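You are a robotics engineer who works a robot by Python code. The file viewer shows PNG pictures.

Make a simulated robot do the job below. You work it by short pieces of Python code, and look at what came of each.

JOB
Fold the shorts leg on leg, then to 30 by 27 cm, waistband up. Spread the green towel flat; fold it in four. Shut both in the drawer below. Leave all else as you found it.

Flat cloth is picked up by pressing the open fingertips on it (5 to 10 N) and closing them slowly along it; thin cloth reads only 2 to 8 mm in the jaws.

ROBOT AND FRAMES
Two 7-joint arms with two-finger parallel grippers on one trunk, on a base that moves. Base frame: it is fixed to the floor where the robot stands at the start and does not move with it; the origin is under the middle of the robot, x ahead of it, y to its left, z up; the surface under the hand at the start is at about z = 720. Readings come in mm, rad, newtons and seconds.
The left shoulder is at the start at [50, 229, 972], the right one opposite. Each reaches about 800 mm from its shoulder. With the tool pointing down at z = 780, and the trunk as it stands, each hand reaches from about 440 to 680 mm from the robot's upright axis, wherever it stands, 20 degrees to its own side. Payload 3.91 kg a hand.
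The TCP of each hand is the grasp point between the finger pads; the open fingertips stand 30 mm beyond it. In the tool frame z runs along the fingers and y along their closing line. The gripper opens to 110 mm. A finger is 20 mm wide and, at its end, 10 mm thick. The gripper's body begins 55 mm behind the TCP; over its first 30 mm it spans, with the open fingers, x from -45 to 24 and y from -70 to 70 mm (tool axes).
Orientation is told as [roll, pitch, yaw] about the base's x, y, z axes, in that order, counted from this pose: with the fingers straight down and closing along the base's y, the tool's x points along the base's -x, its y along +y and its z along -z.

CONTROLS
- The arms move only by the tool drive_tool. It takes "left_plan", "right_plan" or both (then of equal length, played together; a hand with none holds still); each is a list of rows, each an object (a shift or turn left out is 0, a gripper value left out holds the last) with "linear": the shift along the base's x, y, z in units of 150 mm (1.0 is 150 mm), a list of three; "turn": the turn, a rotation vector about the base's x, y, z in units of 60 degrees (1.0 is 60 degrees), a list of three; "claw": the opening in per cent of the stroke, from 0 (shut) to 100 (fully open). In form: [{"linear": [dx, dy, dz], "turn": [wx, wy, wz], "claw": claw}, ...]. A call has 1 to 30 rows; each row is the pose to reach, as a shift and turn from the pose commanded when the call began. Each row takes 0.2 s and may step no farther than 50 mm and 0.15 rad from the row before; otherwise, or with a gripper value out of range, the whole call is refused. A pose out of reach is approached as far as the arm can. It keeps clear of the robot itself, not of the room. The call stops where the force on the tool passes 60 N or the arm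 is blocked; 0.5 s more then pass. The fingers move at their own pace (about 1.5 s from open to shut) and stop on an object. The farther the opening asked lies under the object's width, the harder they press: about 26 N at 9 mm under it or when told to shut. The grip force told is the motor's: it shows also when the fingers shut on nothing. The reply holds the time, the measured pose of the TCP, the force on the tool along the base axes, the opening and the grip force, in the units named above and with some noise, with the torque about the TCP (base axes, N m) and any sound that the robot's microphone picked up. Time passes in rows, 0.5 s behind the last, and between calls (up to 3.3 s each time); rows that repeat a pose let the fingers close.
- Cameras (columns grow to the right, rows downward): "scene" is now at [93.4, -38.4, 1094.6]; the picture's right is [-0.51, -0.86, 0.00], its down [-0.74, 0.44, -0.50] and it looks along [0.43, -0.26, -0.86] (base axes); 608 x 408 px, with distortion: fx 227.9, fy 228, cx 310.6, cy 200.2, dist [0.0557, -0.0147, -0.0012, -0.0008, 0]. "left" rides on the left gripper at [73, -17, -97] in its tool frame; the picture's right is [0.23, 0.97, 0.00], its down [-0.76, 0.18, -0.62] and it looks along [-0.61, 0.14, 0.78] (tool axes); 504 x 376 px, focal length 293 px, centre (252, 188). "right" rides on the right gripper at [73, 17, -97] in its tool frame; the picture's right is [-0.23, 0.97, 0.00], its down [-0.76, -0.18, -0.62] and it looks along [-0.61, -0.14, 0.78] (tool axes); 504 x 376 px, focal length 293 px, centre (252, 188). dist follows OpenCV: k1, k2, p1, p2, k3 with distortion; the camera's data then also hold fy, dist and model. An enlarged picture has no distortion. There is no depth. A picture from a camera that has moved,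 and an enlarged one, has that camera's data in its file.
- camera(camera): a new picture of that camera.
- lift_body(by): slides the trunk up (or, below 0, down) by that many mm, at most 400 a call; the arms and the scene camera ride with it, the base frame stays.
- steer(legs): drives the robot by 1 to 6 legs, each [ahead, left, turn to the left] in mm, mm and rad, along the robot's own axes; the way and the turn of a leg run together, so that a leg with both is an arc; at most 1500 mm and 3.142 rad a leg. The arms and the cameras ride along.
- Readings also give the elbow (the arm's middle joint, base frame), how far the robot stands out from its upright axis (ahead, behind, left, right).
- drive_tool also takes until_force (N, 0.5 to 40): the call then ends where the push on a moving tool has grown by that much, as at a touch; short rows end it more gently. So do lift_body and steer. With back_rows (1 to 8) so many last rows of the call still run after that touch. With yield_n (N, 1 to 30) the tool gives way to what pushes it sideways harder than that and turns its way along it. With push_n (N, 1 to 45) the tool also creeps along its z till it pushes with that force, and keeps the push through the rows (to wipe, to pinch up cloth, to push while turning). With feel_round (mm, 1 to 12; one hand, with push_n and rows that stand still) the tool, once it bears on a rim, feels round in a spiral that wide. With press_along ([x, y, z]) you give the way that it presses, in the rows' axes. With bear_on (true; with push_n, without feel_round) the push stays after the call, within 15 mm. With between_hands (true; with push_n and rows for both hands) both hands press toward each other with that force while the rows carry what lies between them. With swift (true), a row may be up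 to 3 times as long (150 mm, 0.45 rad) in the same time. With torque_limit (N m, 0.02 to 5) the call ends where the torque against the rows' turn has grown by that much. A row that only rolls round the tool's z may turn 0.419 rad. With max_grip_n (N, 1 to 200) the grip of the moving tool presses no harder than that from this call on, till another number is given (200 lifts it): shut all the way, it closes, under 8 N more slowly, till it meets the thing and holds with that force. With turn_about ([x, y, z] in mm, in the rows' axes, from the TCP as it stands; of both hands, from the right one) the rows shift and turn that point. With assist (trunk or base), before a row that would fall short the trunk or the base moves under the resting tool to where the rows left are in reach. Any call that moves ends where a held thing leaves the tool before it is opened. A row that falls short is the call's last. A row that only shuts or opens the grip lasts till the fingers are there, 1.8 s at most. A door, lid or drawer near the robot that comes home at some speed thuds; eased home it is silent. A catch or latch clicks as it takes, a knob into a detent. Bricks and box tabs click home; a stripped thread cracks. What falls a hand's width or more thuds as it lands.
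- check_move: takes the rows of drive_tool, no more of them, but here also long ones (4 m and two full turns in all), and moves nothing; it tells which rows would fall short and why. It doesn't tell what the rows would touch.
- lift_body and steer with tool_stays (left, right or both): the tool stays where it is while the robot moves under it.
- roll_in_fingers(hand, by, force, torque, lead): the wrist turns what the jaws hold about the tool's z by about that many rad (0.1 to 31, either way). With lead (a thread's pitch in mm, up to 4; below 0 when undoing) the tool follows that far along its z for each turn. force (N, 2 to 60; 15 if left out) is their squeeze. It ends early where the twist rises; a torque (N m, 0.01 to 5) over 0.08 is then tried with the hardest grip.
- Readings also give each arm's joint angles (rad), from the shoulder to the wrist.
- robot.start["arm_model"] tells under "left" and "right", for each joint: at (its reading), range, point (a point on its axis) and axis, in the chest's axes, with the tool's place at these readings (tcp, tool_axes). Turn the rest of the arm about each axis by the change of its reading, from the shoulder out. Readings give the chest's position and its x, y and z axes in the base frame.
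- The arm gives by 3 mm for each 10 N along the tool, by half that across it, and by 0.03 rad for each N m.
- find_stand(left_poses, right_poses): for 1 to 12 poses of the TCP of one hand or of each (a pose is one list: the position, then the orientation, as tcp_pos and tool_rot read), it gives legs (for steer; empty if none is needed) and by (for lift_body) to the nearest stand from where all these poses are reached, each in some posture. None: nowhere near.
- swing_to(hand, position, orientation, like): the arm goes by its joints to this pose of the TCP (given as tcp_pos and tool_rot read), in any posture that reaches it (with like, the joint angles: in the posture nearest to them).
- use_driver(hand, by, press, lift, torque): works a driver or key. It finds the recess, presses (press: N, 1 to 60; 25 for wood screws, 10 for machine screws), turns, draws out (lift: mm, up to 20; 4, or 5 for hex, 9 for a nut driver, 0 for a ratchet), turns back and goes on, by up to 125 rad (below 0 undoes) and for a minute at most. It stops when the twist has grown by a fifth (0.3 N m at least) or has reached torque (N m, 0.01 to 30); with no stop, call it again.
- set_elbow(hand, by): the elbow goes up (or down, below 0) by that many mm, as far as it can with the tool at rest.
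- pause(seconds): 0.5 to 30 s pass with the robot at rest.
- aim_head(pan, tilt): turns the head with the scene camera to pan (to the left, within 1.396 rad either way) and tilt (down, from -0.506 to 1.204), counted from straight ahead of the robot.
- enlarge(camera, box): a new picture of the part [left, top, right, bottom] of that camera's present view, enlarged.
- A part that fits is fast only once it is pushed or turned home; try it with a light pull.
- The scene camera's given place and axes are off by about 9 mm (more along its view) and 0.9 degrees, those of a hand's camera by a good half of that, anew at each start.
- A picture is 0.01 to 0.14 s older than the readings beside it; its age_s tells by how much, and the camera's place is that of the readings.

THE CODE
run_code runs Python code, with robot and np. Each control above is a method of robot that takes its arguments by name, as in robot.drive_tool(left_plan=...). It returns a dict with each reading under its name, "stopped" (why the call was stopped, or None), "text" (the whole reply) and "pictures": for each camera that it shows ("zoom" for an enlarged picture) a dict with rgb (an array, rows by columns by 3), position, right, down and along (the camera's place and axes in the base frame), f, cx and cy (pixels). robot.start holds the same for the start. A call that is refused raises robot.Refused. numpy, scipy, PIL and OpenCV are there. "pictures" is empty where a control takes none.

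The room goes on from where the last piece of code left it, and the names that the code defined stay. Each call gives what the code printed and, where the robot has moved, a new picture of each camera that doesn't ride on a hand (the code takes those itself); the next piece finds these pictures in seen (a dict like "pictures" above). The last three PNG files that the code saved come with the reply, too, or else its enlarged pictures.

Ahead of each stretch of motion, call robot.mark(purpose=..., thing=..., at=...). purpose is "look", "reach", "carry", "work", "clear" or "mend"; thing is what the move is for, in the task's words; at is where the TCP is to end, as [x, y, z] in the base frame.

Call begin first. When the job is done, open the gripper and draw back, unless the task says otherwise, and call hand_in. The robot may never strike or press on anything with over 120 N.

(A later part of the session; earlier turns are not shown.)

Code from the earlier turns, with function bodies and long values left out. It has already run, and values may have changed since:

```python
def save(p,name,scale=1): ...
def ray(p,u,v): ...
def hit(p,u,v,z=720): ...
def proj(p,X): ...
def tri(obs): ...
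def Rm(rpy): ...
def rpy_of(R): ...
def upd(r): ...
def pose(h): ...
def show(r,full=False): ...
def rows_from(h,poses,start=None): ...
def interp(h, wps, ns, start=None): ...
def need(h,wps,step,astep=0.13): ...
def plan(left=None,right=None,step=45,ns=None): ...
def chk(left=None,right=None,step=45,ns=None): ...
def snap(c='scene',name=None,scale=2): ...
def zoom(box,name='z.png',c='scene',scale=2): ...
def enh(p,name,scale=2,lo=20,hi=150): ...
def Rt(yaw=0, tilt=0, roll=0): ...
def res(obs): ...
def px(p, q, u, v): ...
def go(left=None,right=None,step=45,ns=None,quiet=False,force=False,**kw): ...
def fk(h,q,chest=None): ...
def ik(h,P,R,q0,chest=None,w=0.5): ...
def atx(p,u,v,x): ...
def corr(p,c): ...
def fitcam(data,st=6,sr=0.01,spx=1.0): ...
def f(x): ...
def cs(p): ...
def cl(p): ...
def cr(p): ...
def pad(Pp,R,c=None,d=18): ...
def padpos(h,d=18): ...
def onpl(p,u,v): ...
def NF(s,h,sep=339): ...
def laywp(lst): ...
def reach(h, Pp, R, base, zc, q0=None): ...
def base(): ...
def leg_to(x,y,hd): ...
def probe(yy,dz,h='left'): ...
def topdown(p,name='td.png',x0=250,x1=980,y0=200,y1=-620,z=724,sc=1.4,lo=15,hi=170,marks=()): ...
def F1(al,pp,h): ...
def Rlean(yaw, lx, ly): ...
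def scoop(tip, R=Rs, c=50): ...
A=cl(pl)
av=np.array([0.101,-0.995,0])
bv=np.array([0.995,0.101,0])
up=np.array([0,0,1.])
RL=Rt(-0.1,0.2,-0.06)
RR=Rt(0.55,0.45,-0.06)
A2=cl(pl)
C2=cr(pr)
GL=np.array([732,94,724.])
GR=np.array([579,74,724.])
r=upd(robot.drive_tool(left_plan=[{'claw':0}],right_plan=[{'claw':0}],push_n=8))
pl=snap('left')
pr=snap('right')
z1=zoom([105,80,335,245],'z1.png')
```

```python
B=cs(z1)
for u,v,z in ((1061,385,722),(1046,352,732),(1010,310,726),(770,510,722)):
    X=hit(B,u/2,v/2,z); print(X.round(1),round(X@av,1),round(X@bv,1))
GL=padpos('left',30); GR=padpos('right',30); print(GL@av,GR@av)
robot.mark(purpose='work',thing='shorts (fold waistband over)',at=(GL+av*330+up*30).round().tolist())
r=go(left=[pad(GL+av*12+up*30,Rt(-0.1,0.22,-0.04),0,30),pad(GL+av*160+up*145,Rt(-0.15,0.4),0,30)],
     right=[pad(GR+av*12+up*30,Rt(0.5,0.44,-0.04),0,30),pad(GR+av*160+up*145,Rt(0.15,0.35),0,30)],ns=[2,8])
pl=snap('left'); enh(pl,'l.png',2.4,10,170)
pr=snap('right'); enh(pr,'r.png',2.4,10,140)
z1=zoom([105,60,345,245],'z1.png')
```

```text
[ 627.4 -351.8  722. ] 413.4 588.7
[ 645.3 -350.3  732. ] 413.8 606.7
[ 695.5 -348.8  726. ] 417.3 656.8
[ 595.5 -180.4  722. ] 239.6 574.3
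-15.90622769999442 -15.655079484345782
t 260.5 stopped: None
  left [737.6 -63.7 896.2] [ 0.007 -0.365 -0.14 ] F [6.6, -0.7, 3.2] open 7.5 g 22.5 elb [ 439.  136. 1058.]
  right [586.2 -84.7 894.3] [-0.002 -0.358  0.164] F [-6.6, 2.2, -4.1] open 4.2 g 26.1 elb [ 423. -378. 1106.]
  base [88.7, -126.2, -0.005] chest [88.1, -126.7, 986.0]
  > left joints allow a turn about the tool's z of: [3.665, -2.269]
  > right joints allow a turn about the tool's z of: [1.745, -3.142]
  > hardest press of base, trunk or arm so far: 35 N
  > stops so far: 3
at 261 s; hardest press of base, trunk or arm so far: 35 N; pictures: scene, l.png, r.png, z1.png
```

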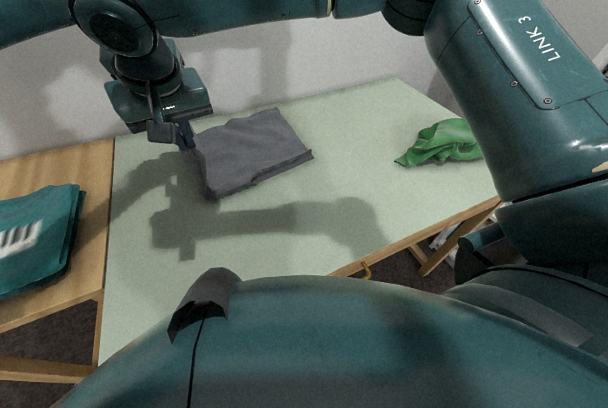

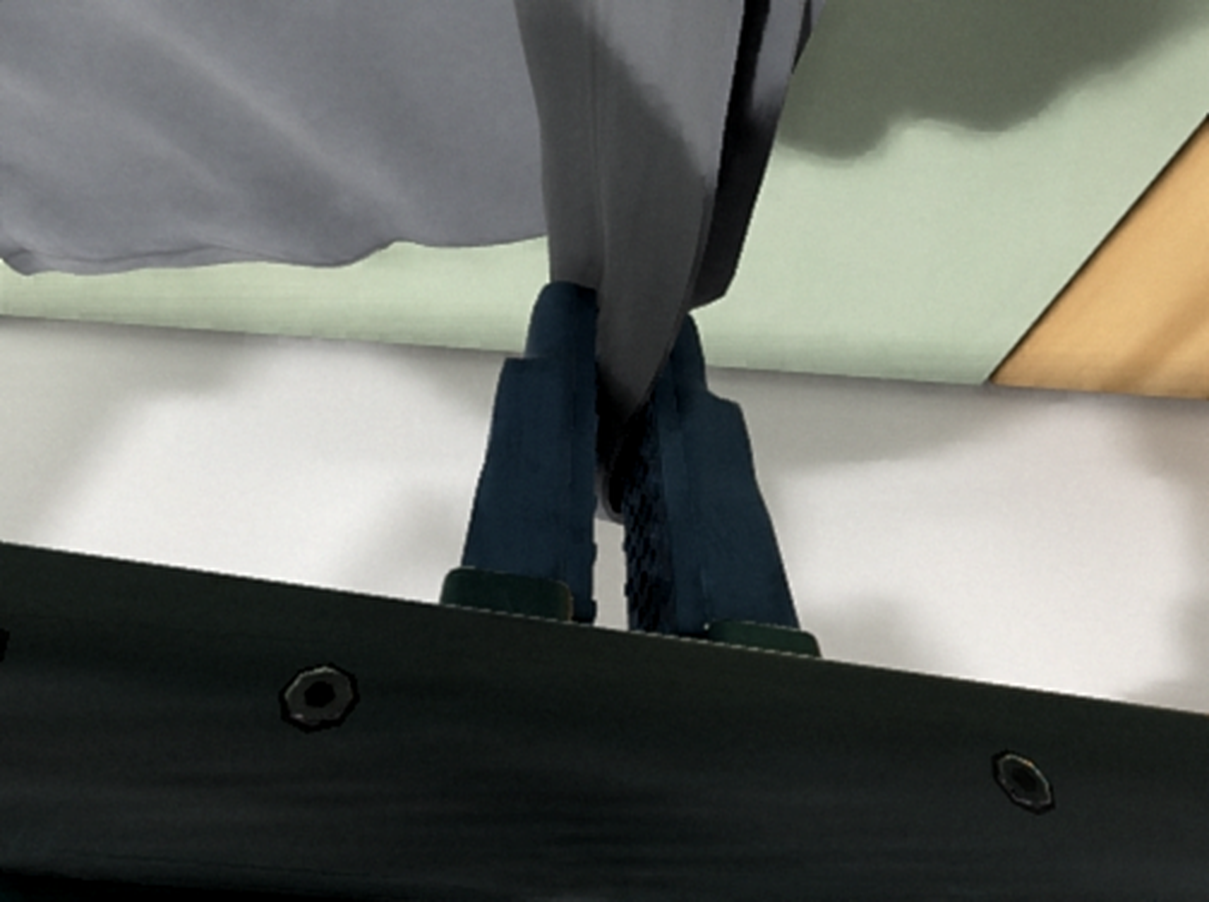

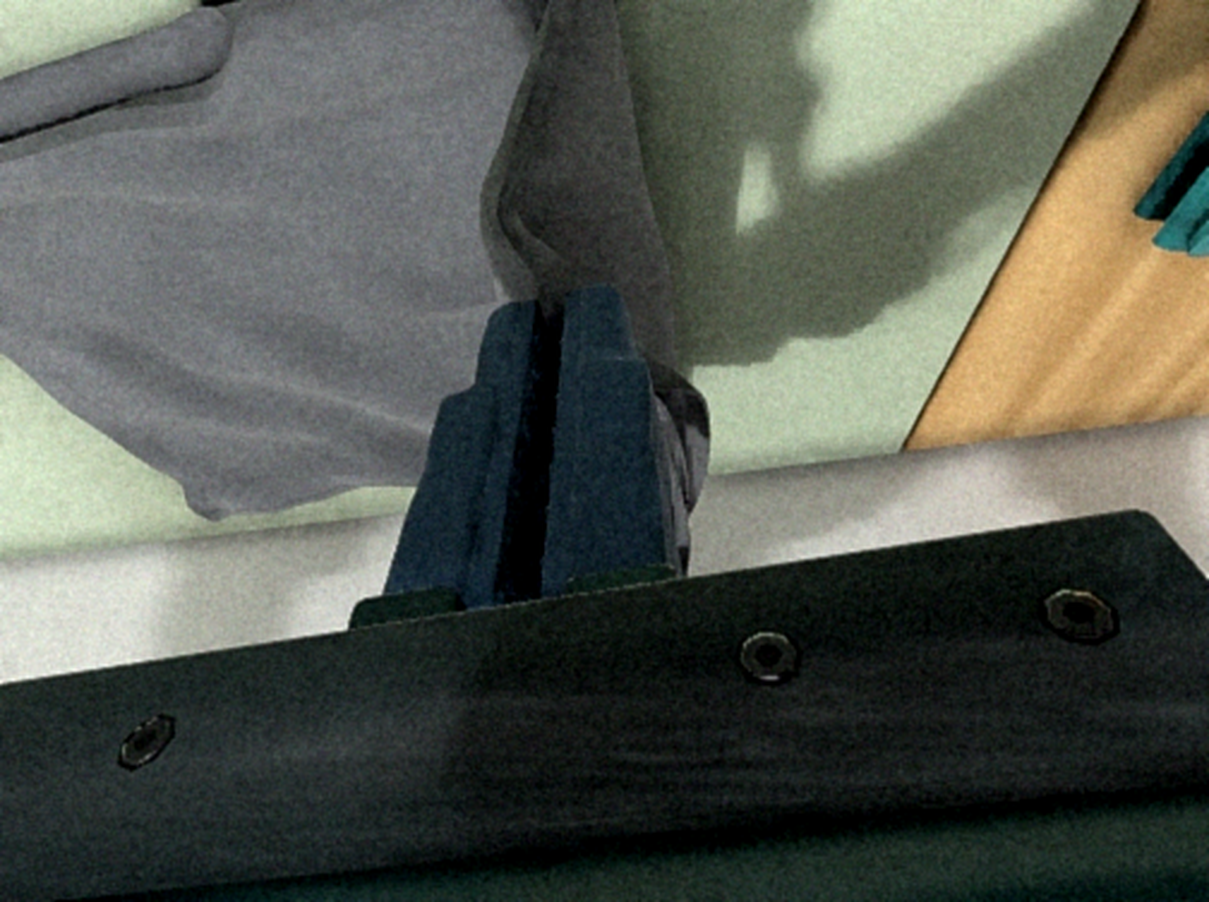

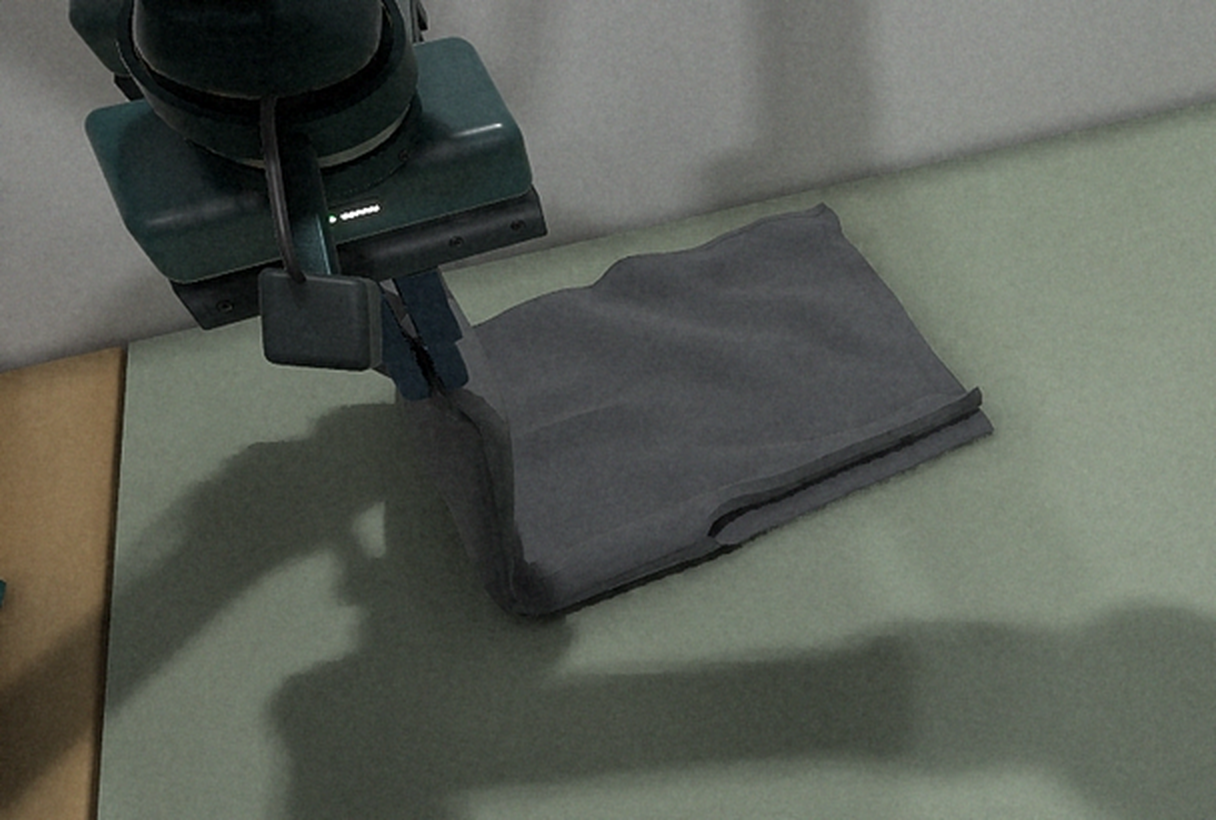

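```python
def boxd(X,lo,hi): return np.linalg.norm(np.maximum(np.maximum(lo-X,X-hi),0),axis=-1)
def gap(PL,RL_,PR,RR_):
    # smallest distance from the left camera/bracket points to the right hand's body and the other way round
    out=[]
    for (Pa,Ra,Pb,Rb,s) in ((PL,RL_,PR,RR_,-1),(PR,RR_,PL,RL_,1)):
        pts=np.array([[73,17*s,-97],[80,17*s,-110],[65,12*s,-135],[45,8*s,-150]],float)
        X=(pts@Ra.T+Pa-Pb)@Rb
        d=np.minimum(boxd(X,np.array([-45,-70,-125]),np.array([24,70,-55])),np.minimum(boxd(X,np.array([-40,-40,-230]),np.array([40,40,-125])),boxd(X,np.array([-10,-35,-55]),np.array([10,35,30]))))
        out.append(d.round(0))
    return out
print(gap(*pose('left'),*pose('right')))
B=cs(z1)
for u,v,z in ((993,430,722),(981,402,732),(940,358,726),(838,222,726),(735,543,722),(530,612,724)):
    X=hit(B,u/2,v/2,z); print(X.round(1),round(X@av,1),round(X@bv,1))
EL=GL+av*325+up*12; ER=GR+av*325+up*14
for (yl,tl),(yr,tr) in (((-0.3,0.4),(0.1,0.6)),((-0.3,0.5),(0.1,0.7)),((-0.4,0.45),(0.2,0.6)),((-0.4,0.5),(0.3,0.6)),((-0.25,0.35),(0.1,0.55))):
    a=pad(EL,Rt(yl,tl),0,30); b=pad(ER,Rt(yr,tr),0,30)
    print(yl,tl,yr,tr,gap(a[0],a[1],b[0],b[1])[0],end=' '); chk(left=[a],right=[b],ns=[8])
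```

```text
[array([27., 18., 34., 54.]), array([171., 178., 162., 142.])]
[ 627.8 -352.4  722. ] 414.0 589.0
[ 643.9 -351.1  732. ] 414.3 605.2
[ 702.1 -346.8  726. ] 416.0 663.6
[ 886.8 -337.   726. ] 424.9 848.4
[ 594.4 -182.1  722. ] 241.2 573.1
[584.6 -71.3 724. ] 130.0 574.5
-0.3 0.4 0.1 0.6 [47. 36. 51. 74.] left hand would fall short: row 8 (row 8: joint 2 at its end (1 is at the shoulder); short by 25.0 mm and 0.017 rad; no clear posture reaches the last pose from here; it does with the base 71.0 mm ahead and -71.0 to the left and the trunk moved by 150.0; it does with the tool turned by [-0.157, -0.506, 0.0] rad about the base axes; with assist the robot looks for a place from which the rows are in reach)
-0.3 0.5 0.1 0.7 [52. 38. 44. 66.] every row is in reach
-0.4 0.45 0.2 0.6 [52. 41. 51. 73.] every row is in reach
-0.4 0.5 0.3 0.6 [55. 43. 49. 69.] every row is in reach
-0.25 0.35 0.1 0.55 [45. 35. 54. 77.] left hand would fall short: row 7, 8 (row 7: joint 2 at its end (1 is at the shoulder); short by 18.0 mm and 0.017 rad; no clear posture reaches the last pose from here; it does with the base 200.0 mm ahead and 0.0 to the left; it does with the tool turned by [-0.14, -0.506, 0.0] rad about the base axes; with assist the robot looks for a place from which the rows are in reach)
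at 261 s; hardest press of base, trunk or arm so far: 35 N; pictures: scene
```

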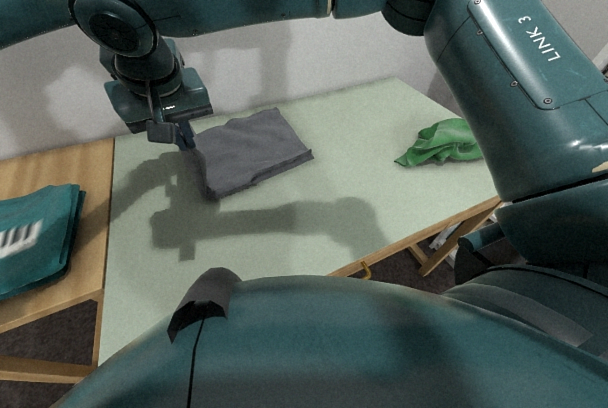

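```python
r=go(left=[pad(GL+av*190+up*130,Rt(-0.27,0.36),0,30),pad(GL+av*320+up*22,Rt(-0.4,0.48),0,30)],
     right=[pad(GR+av*190+up*130,Rt(0.2,0.47),0,30),pad(GR+av*320+up*24,Rt(0.2,0.62),0,30)],ns=[2,7])
pl=snap('left'); enh(pl,'l.png',2.4,10,170)
pr=snap('right'); enh(pr,'r.png',2.4,10,140)
z1=zoom([160,70,350,220],'z1.png')
```

```text
t 263.1 stopped: None
  left [ 751.7 -222.5  774.8] [ 0.01  -0.511 -0.412] F [-0.8, 1.3, 1.5] open 7.5 g 22.6 elb [431.  -3. 972.]
  right [ 601.1 -247.1  776. ] [ 0.014 -0.6    0.185] F [0.6, 1.7, -0.1] open 4.2 g 26.0 elb [ 390. -526. 1049.]
  base [88.7, -126.2, -0.005] chest [87.8, -126.5, 986.1]
  > left joints allow a turn about the tool's z of: [3.316, -2.618]
  > right joints allow a turn about the tool's z of: [2.967, -4.712]
  > hardest press of base, trunk or arm so far: 35 N
  > stops so far: 3
at 265 s; hardest press of base, trunk or arm so far: 35 N; pictures: scene, l.png, r.png, z1.png
```

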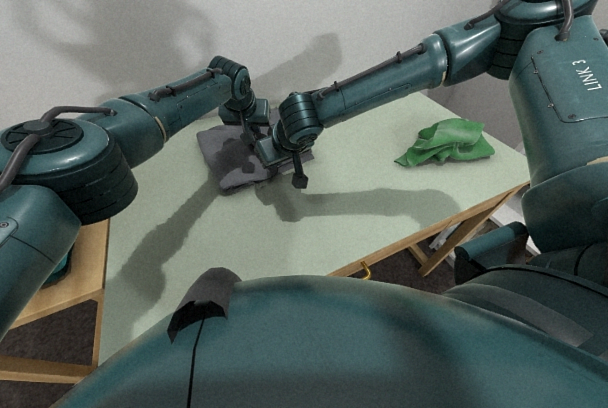

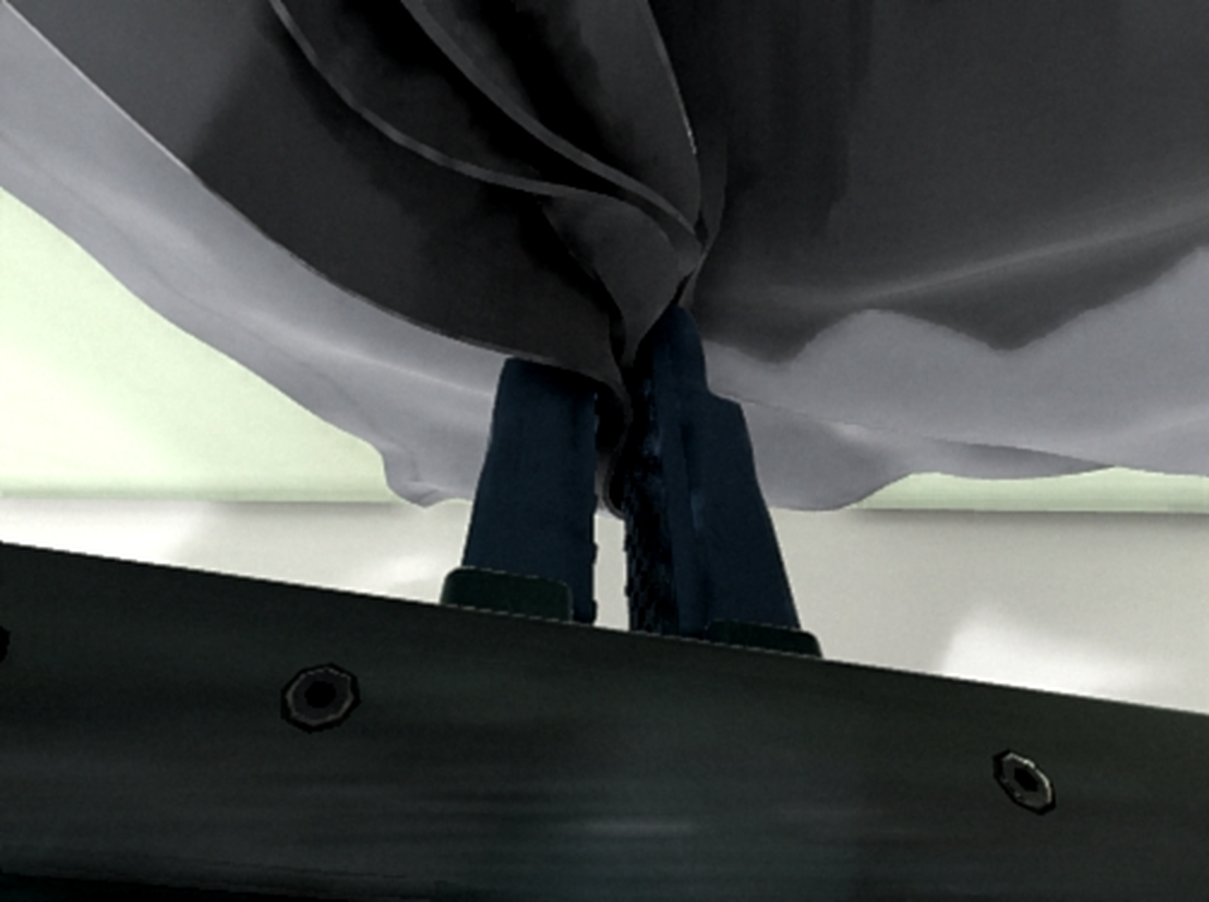

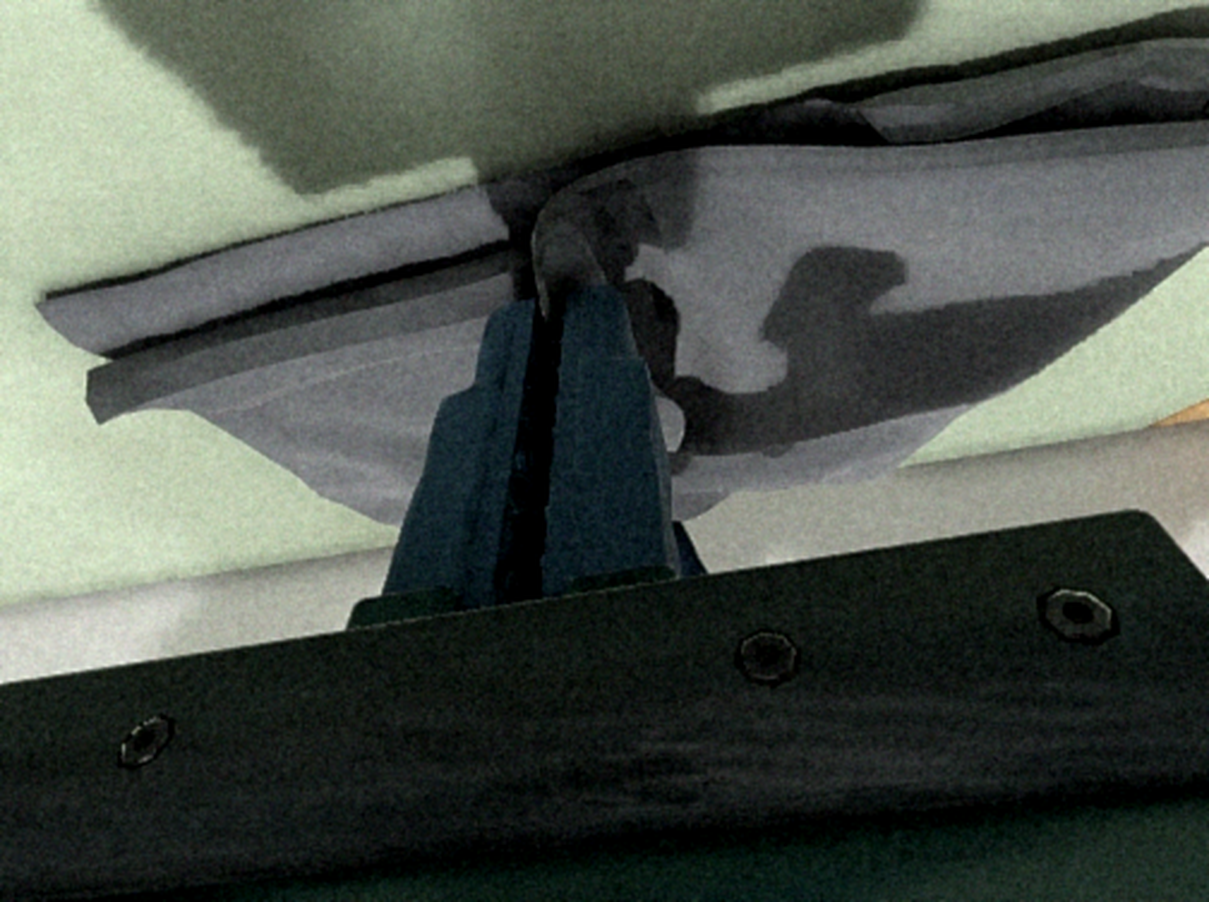

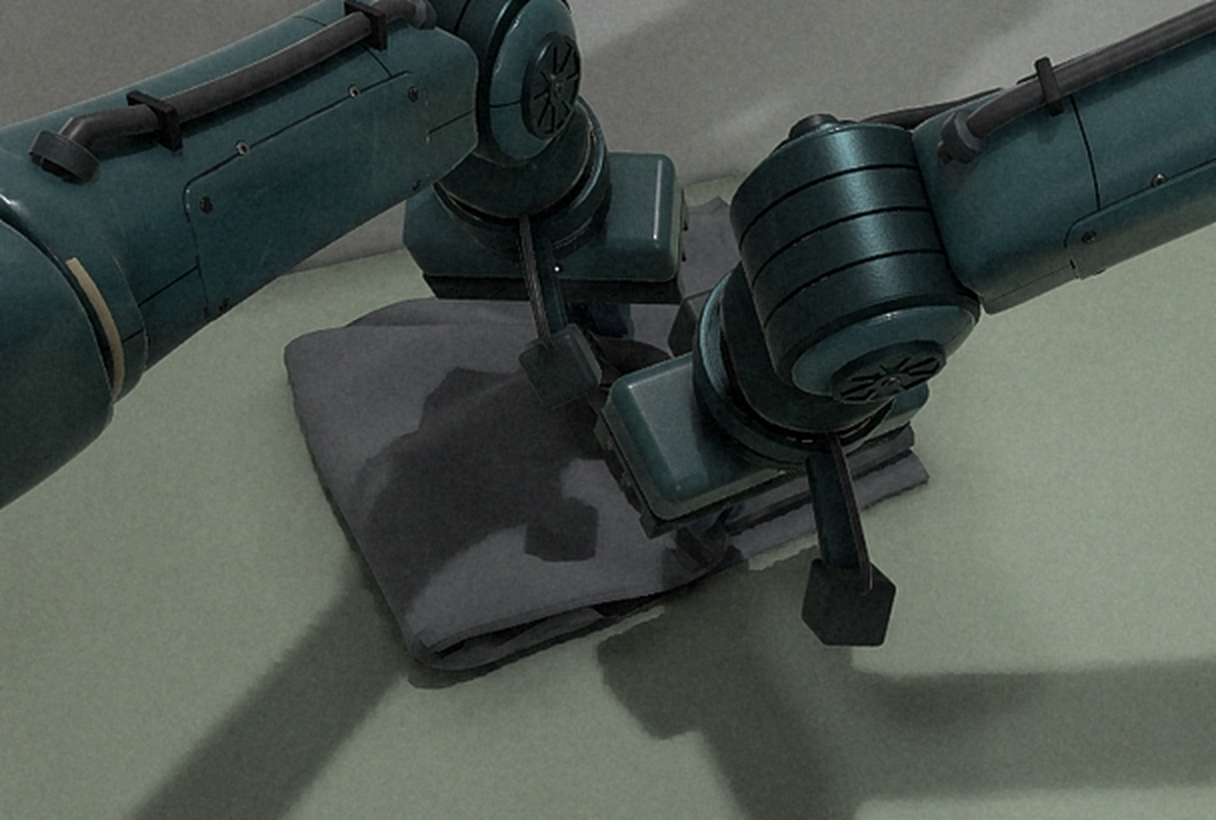

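```python
B=cs(z1)
def ab(p,u,v,z,s=2,name=''):
    X=hit(p,u/s,v/s,z); print(name,X.round(1),'a',round(X@av,1),'b',round(X@bv,1)); return X
for u,v,z,n in ((928,480,722,'hem in'),(914,440,732,'hem top'),(722,200,730,'hem out'),(412,650,735,'fold near'),(365,555,733,'fold'),(318,470,733,'fold'),(286,355,733,'fold far'),(440,670,725,'corner'),(400,300,728,'outer')):
    ab(B,u,v,z,name=n)
print(padpos('left',30)@av,padpos('right',30)@av)
```

```text
hem in [ 626. -352.  722.] a 413.4 b 587.3
hem top [ 645.8 -352.7  732. ] a 416.2 b 607.0
hem out [ 906.8 -334.7  730. ] a 424.6 b 868.5
fold near [594.3 -99.  735. ] a 158.5 b 581.4
fold [663.6 -88.4 733. ] a 154.9 b 651.4
fold [732.8 -75.6 733. ] a 149.2 b 721.5
fold far [835.6 -70.9 733. ] a 155.0 b 824.3
corner [ 588.3 -106.9  725. ] a 165.8 b 574.6
outer [ 873.8 -134.4  728. ] a 222.0 b 855.8
304.2509977628138 304.7385123571965
at 265 s; hardest press of base, trunk or arm so far: 35 N; pictures: none, as the robot has not moved
```

```python
RLe=Rt(-0.35,0.6); RRe=Rt(0.2,0.7)
def hz(P,z): P=np.array(P,float); P[2]=z; return P
a1=pad(hz(GL+av*341,745),RLe,0,30); b1=pad(hz(GR+av*332,746),RRe,0,30)
a2=pad(hz(GL+av*385,745),Rt(-0.4,0.68),22,30); b2=pad(hz(GR+av*376,746),Rt(0.15,0.75),22,30)
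print(gap(a1[0],a1[1],b1[0],b1[1])[0],gap(a2[0],a2[1],b2[0],b2[1])[0])
chk(left=[a1,a2],right=[b1,b2],ns=[2,4]);
```

```text
[51. 43. 37. 54.] [43. 40. 37. 47.]
left hand would fall short: row 6 (row 6: joint 2 at its end (1 is at the shoulder); short by 12.0 mm and 0.017 rad; no clear posture reaches the last pose from here; it does with the base 0.0 mm ahead and -100.0 to the left; with assist the robot looks for a place from which the rows are in reach)
at 268 s; hardest press of base, trunk or arm so far: 35 N; pictures: scene
```

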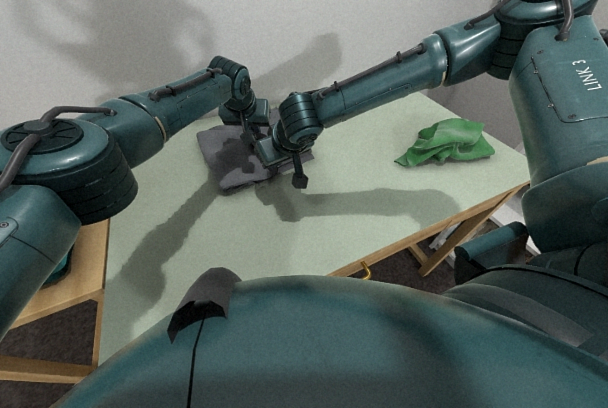

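```python
RLe=Rt(-0.42,0.6)
a1=pad(hz(GL+av*341,745),RLe,0,30)
RL2=Rt(-0.62,0.68); RR2=Rt(0.15,0.75)
a2=pad(hz(GL+av*382,746),RL2,22,30); b2=pad(hz(GR+av*374,746),RR2,22,30)
a3=pad(hz(GL+av*380,800),RL2,22,30); b3=pad(hz(GR+av*372,800),RR2,22,30)
print(gap(a2[0],a2[1],b2[0],b2[1])[0])
t=chk(left=[a1,a2,a3],right=[b1,b2,b3],ns=[2,4,2])['text']
if 'every row' in t:
    r=go(left=[a1],right=[b1],ns=[3])
    if not r['stopped']:
        robot.mark(purpose='clear',thing='shorts',at=a3[0].round().tolist())
        r=go(left=[(None,None,22),a2,a3],right=[(None,None,22),b2,b3],ns=[3,4,2])
pl=snap('left'); enh(pl,'l.png',2.4,10,170)
pr=snap('right'); enh(pr,'r.png',2.4,10,140)
z1=zoom([160,70,350,220],'z1.png')
```

```text
[64. 65. 57. 66.]
every row is in reach
t 272.9 stopped: None
  left [ 751.  -242.2  769.9] [ 0.002 -0.599 -0.422] F [-1.3, 1.6, 1.5] open 7.5 g 22.2 elb [432.  -0. 968.]
  right [ 598.1 -259.6  768.9] [-0.002 -0.705  0.199] F [0.8, 1.7, 0.6] open 4.2 g 25.7 elb [ 381. -542. 1035.]
  base [88.7, -126.2, -0.005] chest [87.9, -126.6, 986.0]
  > left joints allow a turn about the tool's z of: [3.491, -2.443]
  > right joints allow a turn about the tool's z of: [2.967, -4.887]
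  > hardest press of base, trunk or arm so far: 35 N
  > stops so far: 3
t 275.5 stopped: None
  left [ 755.7 -277.4  822.9] [-0.004 -0.682 -0.616] F [0.1, 0.6, 0.3] open 24.6 g 0.0 elb [425. -18. 984.]
  right [ 600.4 -298.5  821.5] [-0.002 -0.747  0.153] F [-0.1, 1.5, -0.1] open 24.3 g 0.1 elb [ 347. -573. 1060.]
  base [88.7, -126.2, -0.005] chest [88.2, -126.9, 985.6]
  > left joints allow a turn about the tool's z of: [3.142, -2.793]
  > right joints allow a turn about the tool's z of: [1.745, -4.712]
  > hardest press of base, trunk or arm so far: 35 N
  > stops so far: 3
at 275 s; hardest press of base, trunk or arm so far: 35 N; pictures: scene, l.png, r.png, z1.png
```

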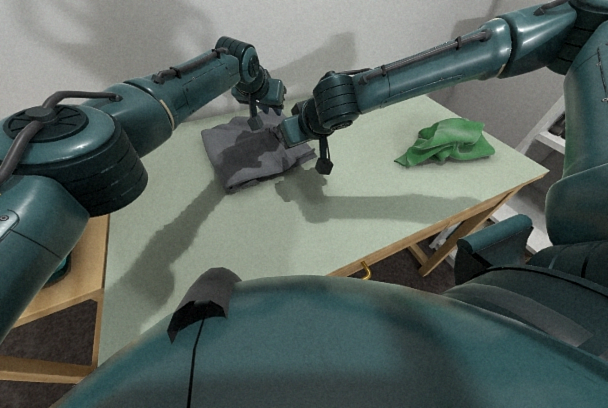

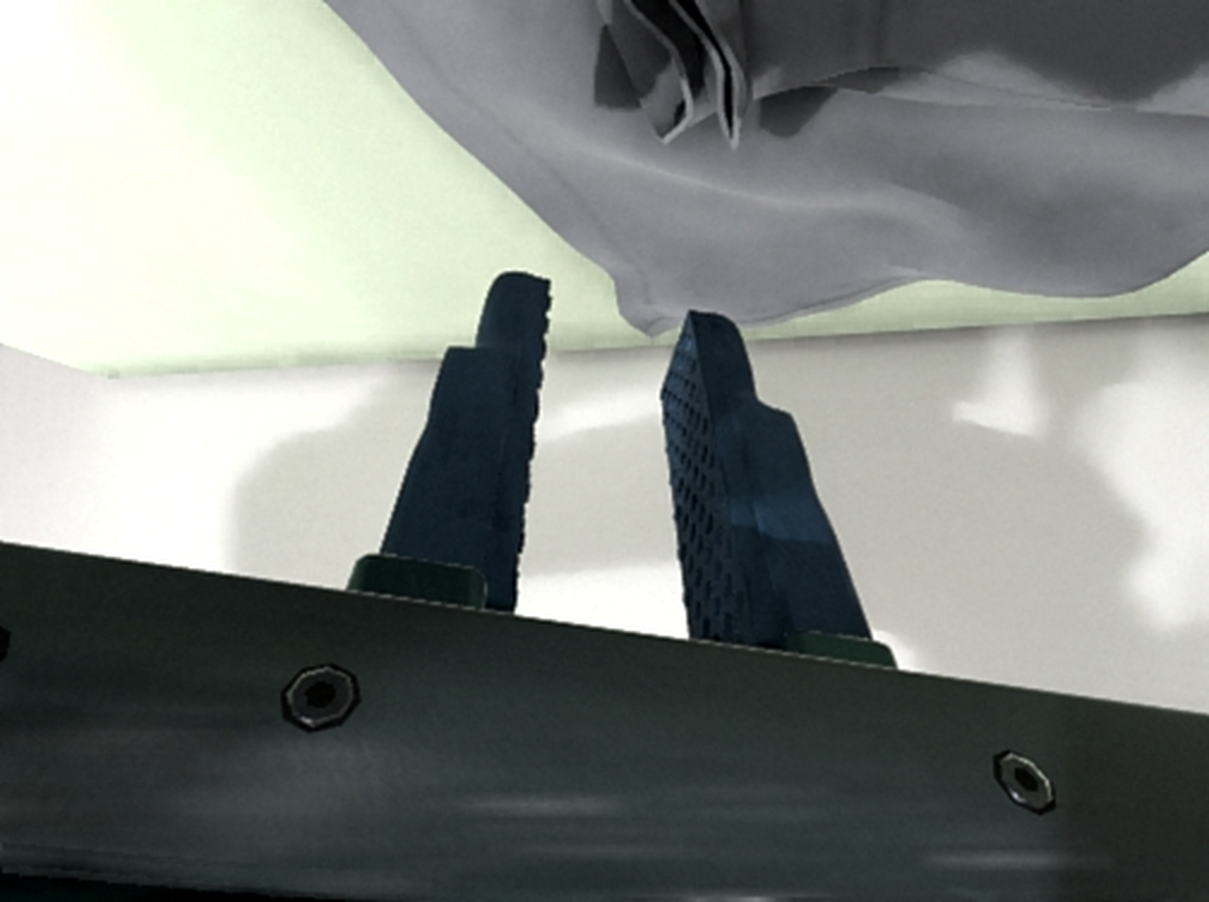

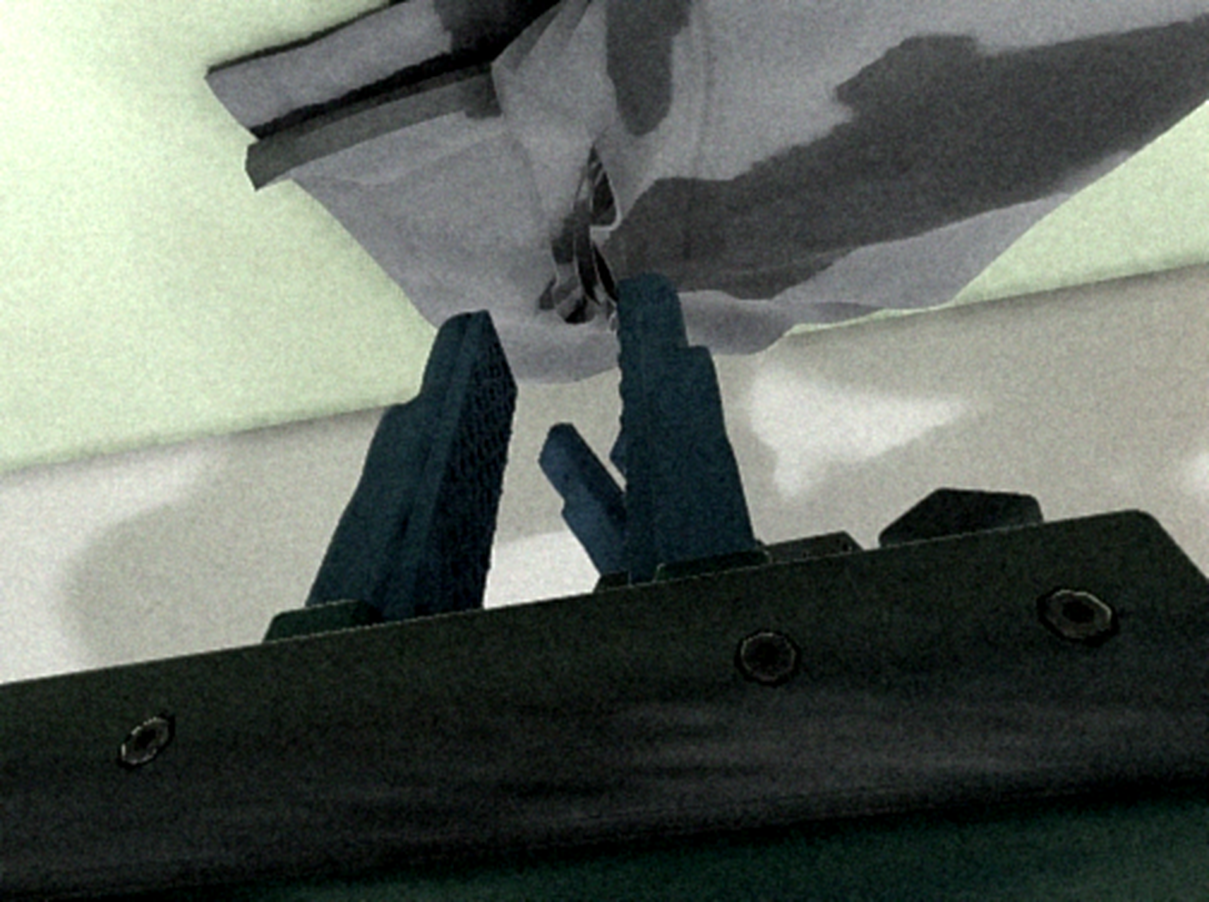

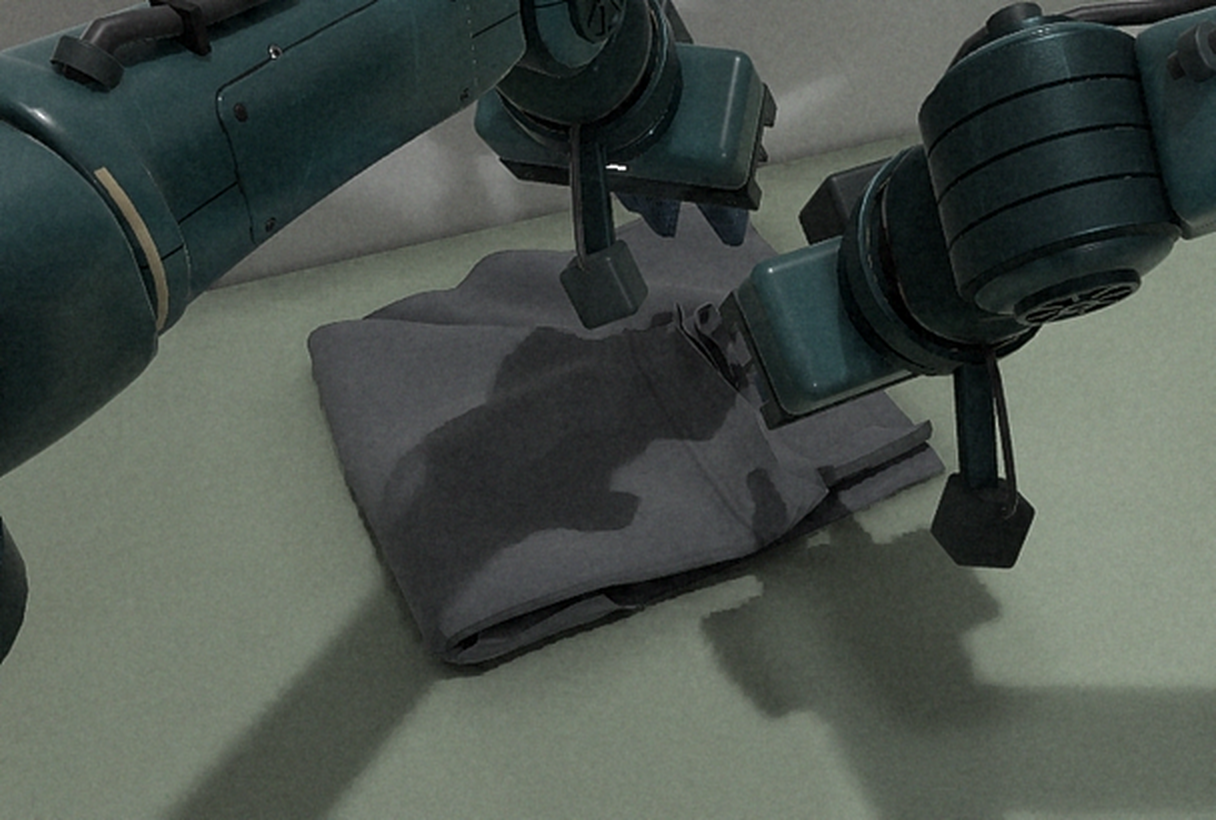

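```python
B=cs(z1)
for u,v,z,n in ((944,470,722,'hem in'),(930,430,732,'hem top'),(440,640,735,'fold near'),(385,548,733,'fold'),(342,465,733,'fold'),(309,345,733,'fold far'),(470,665,725,'corner'),(490,253,735,'outer'),(828,492,735,'waist near'),(680,308,750,'waist far')):
    ab(B,u,v,z,name=n)
def AB(a,b,z): return av*a+bv*b+up*z
FL=AB(178,800,730); FR=AB(180,603,730); print(FL,FR)
RLp=Rt(0.0,0.72,-0.08); RRp=Rt(0.15,0.55,-0.08)
Lw=[pad(FL+up*60,RLp,55,30),pad(FL,RLp,55,30)]; Rw=[pad(FR+up*60,RRp,55,30),pad(FR,RRp,55,30)]
print(gap(Lw[1][0],RLp,Rw[1][0],RRp)[0])
chk(left=Lw,right=Rw,ns=[6,2])
def carry(C,th,tl,tr,roll,w=98.5):
    # both grips about the centre C of the fold edge; th = direction from right grip to left grip
    d=np.array([np.cos(th),np.sin(th),0]); C=np.array(C,float)
    return pad(C+d*w,Rt(th-0.1,tl,roll),0,30),pad(C-d*w,Rt(th+0.05,tr,roll),0,30)
Cm=(FL+FR)/2
W=[carry(Cm+up*150+av*60,0.1,0.72,0.55,0),carry(Cm+up*275+av*130,0.1,0.75,0.6,0),carry([760,-20,1005],1.6,0.5,0.45,0.6),carry([390,-20,745],1.6,0.55,0.45,0.15)]
for w_ in W: print(gap(w_[0][0],w_[0][1],w_[1][0],w_[1][1])[0])
chk(left=Lw+[w_[0] for w_ in W],right=Rw+[w_[1] for w_ in W],ns=[3,1,3,3,10,10]);
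```

```text
hem in [ 628.9 -362.1  722. ] a 423.8 b 589.2
hem top [ 649.  -362.9  732. ] a 426.6 b 609.1
fold near [ 594.8 -111.2  735. ] a 170.7 b 580.6
fold [663.8 -97.7 733. ] a 164.3 b 650.6
fold [731.  -87.1 733. ] a 160.5 b 718.6
fold far [838.8 -83.5 733. ] a 167.8 b 826.2
corner [ 585.5 -119.6  725. ] a 178.1 b 570.5
outer [ 889.4 -190.2  735. ] a 279.1 b 865.7
waist near [ 621.2 -297.7  735. ] a 359.0 b 588.0
waist far [ 772.  -271.2  750. ] a 347.8 b 740.7
[813.978 -96.31  730.   ] [ 618.165 -118.197  730.   ]
[65. 56. 48. 53.]
every row is in reach
[63. 54. 47. 52.]
[60. 52. 51. 53.]
[54. 41. 48. 67.]
[67. 52. 49. 66.]
left hand would fall short: row 8, 9, 10, 11, 12, 13, 14, 15, 16, 17, 18, 19, 20, 21, 22, 23 (row 8: joint 2 at its end (1 is at the shoulder); short by 11.0 mm and 0.0 rad; another posture of the arm reaches the last pose; with assist the robot looks for a place from which the rows are in reach)
right hand would fall short: row 12, 16, 17, 18, 19, 20, 21, 22, 23 (row 12: the arm would meet the other arm; short by 6.0 mm and 0.052 rad; another posture of the arm reaches the last pose; with assist the robot looks for a place from which the rows are in reach)
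at 275 s; hardest press of base, trunk or arm so far: 35 N; pictures: scene
```

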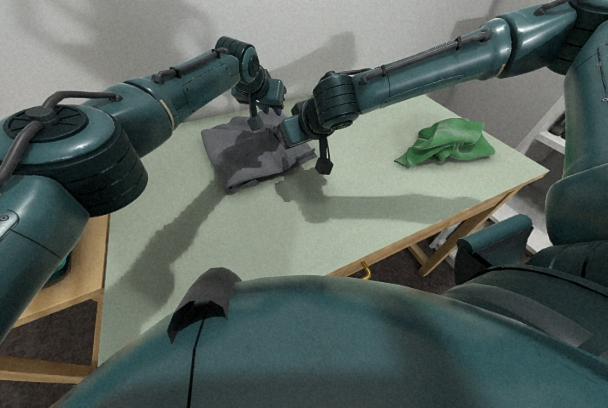

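```python
def trial(W,ns):
    print([gap(w_[0][0],w_[0][1],w_[1][0],w_[1][1])[0].min() for w_ in W])
    return chk(left=Lw+[w_[0] for w_ in W],right=Rw+[w_[1] for w_ in W],ns=[3,1]+ns)
for xm,rl in ((700,0.6),(660,0.5)):
    W=[carry([690,-80,880],0.15,0.72,0.58,0),carry([660,-50,1005],0.45,0.7,0.62,0.15),carry([xm,-20,1005],1.6,0.4,0.4,rl),carry([380,-20,745],1.6,0.45,0.4,0.15)]
    trial(W,[3,3,10,10])
```

```text
[np.float64(50.0), np.float64(52.0), np.float64(45.0), np.float64(52.0)]
left hand would fall short: row 14, 15, 16, 17, 18, 19, 20, 21, 22 (row 14: the arm is stretched; short by 7.0 mm and 0.122 rad; another posture of the arm reaches the last pose; with assist the robot looks for a place from which the rows are in reach)
right hand would fall short: row 17, 18, 19, 20, 21, 22 (row 17: the arm is stretched; short by 17.0 mm and 0.14 rad; another posture of the arm reaches the last pose; with assist the robot looks for a place from which the rows are in reach)
[np.float64(50.0), np.float64(52.0), np.float64(48.0), np.float64(52.0)]
left hand would fall short: row 16, 17, 18, 19, 20, 21 (row 16: the arm is stretched; short by 11.0 mm and 0.175 rad; another posture of the arm reaches the last pose; with assist the robot looks for a place from which the rows are in reach)
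right hand would fall short: row 18, 19, 20, 21 (row 18: the arm is stretched; short by 11.0 mm and 0.122 rad; another posture of the arm reaches the last pose; with assist the robot looks for a place from which the rows are in reach)
at 275 s; hardest press of base, trunk or arm so far: 35 N; pictures: scene
```

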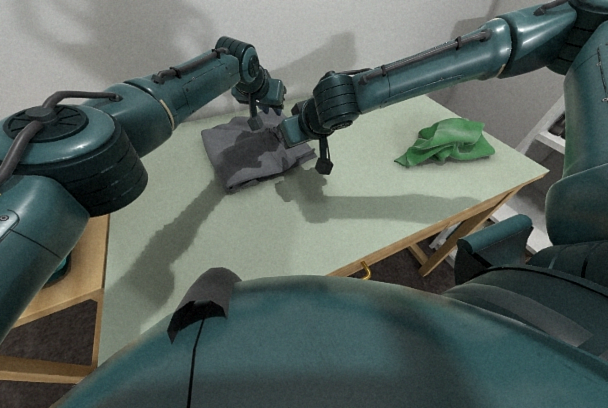

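```python
for xm,rl in ((740,-0.7),(700,-0.6)):
    W=[carry([690,-80,880],0.15,0.72,0.58,0),carry([670,-50,1005],0.45,0.7,0.62,-0.2),carry([xm,-20,1005],1.6,0.4,0.35,rl),carry([380,-20,745],1.6,0.45,0.4,-0.1)]
    trial(W,[3,3,10,10])
```

```text
[np.float64(50.0), np.float64(56.0), np.float64(66.0), np.float64(56.0)]
left hand would fall short: row 29, 30 (row 29: joint 6, 7 at its end (1 is at the shoulder); short by 33.0 mm and 0.052 rad; another posture of the arm reaches the last pose; with assist the robot looks for a place from which the rows are in reach)
[np.float64(50.0), np.float64(56.0), np.float64(64.0), np.float64(56.0)]
left hand would fall short: row 29, 30 (row 29: joint 6, 7 at its end (1 is at the shoulder); short by 41.0 mm and 0.052 rad; another posture of the arm reaches the last pose; with assist the robot looks for a place from which the rows are in reach)
at 275 s; hardest press of base, trunk or arm so far: 35 N; pictures: scene
```

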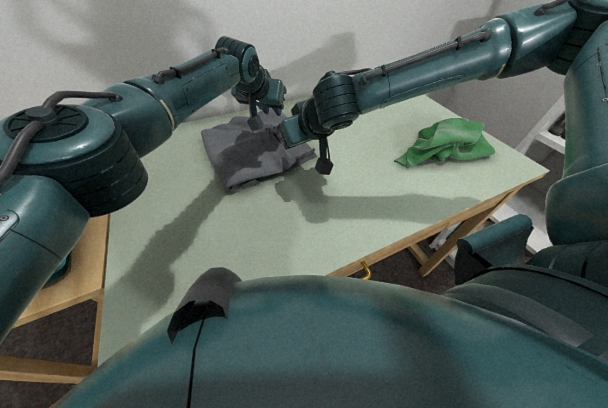

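```python
robot.mark(purpose='reach',thing='folded shorts (fold edge)',at=Lw[1][0].round().tolist())
r=go(left=[pad(FL+up*65+av*15,RLp,55,30),pad(FL+up*32,RLp,55,30)],right=[pad(FR+up*65+av*15,RRp,55,30),pad(FR+up*32,RRp,55,30)],ns=[6,2])
pl=snap('left'); enh(pl,'l.png',2.4,10,170)
pr=snap('right'); enh(pr,'r.png',2.4,10,140)
z1=zoom([160,70,350,220],'z1.png')
```

```text
t 277.5 stopped: None
  left [793.8 -93.7 784.6] [-0.082 -0.724 -0.002] F [-0.1, 0.5, 0.3] open 60.6 g 0.1 elb [449. 114. 998.]
  right [ 602.9 -117.7  787.5] [-0.077 -0.55   0.148] F [0.0, 0.7, 0.0] open 60.3 g 0.0 elb [ 437. -391. 1058.]
  base [88.7, -126.2, -0.005] chest [87.9, -126.9, 985.6]
  > left joints allow a turn about the tool's z of: [4.014, -2.094]
  > right joints allow a turn about the tool's z of: [1.92, -3.316]
  > hardest press of base, trunk or arm so far: 35 N
  > stops so far: 3
at 277 s; hardest press of base, trunk or arm so far: 35 N; pictures: scene, l.png, r.png, z1.png
```

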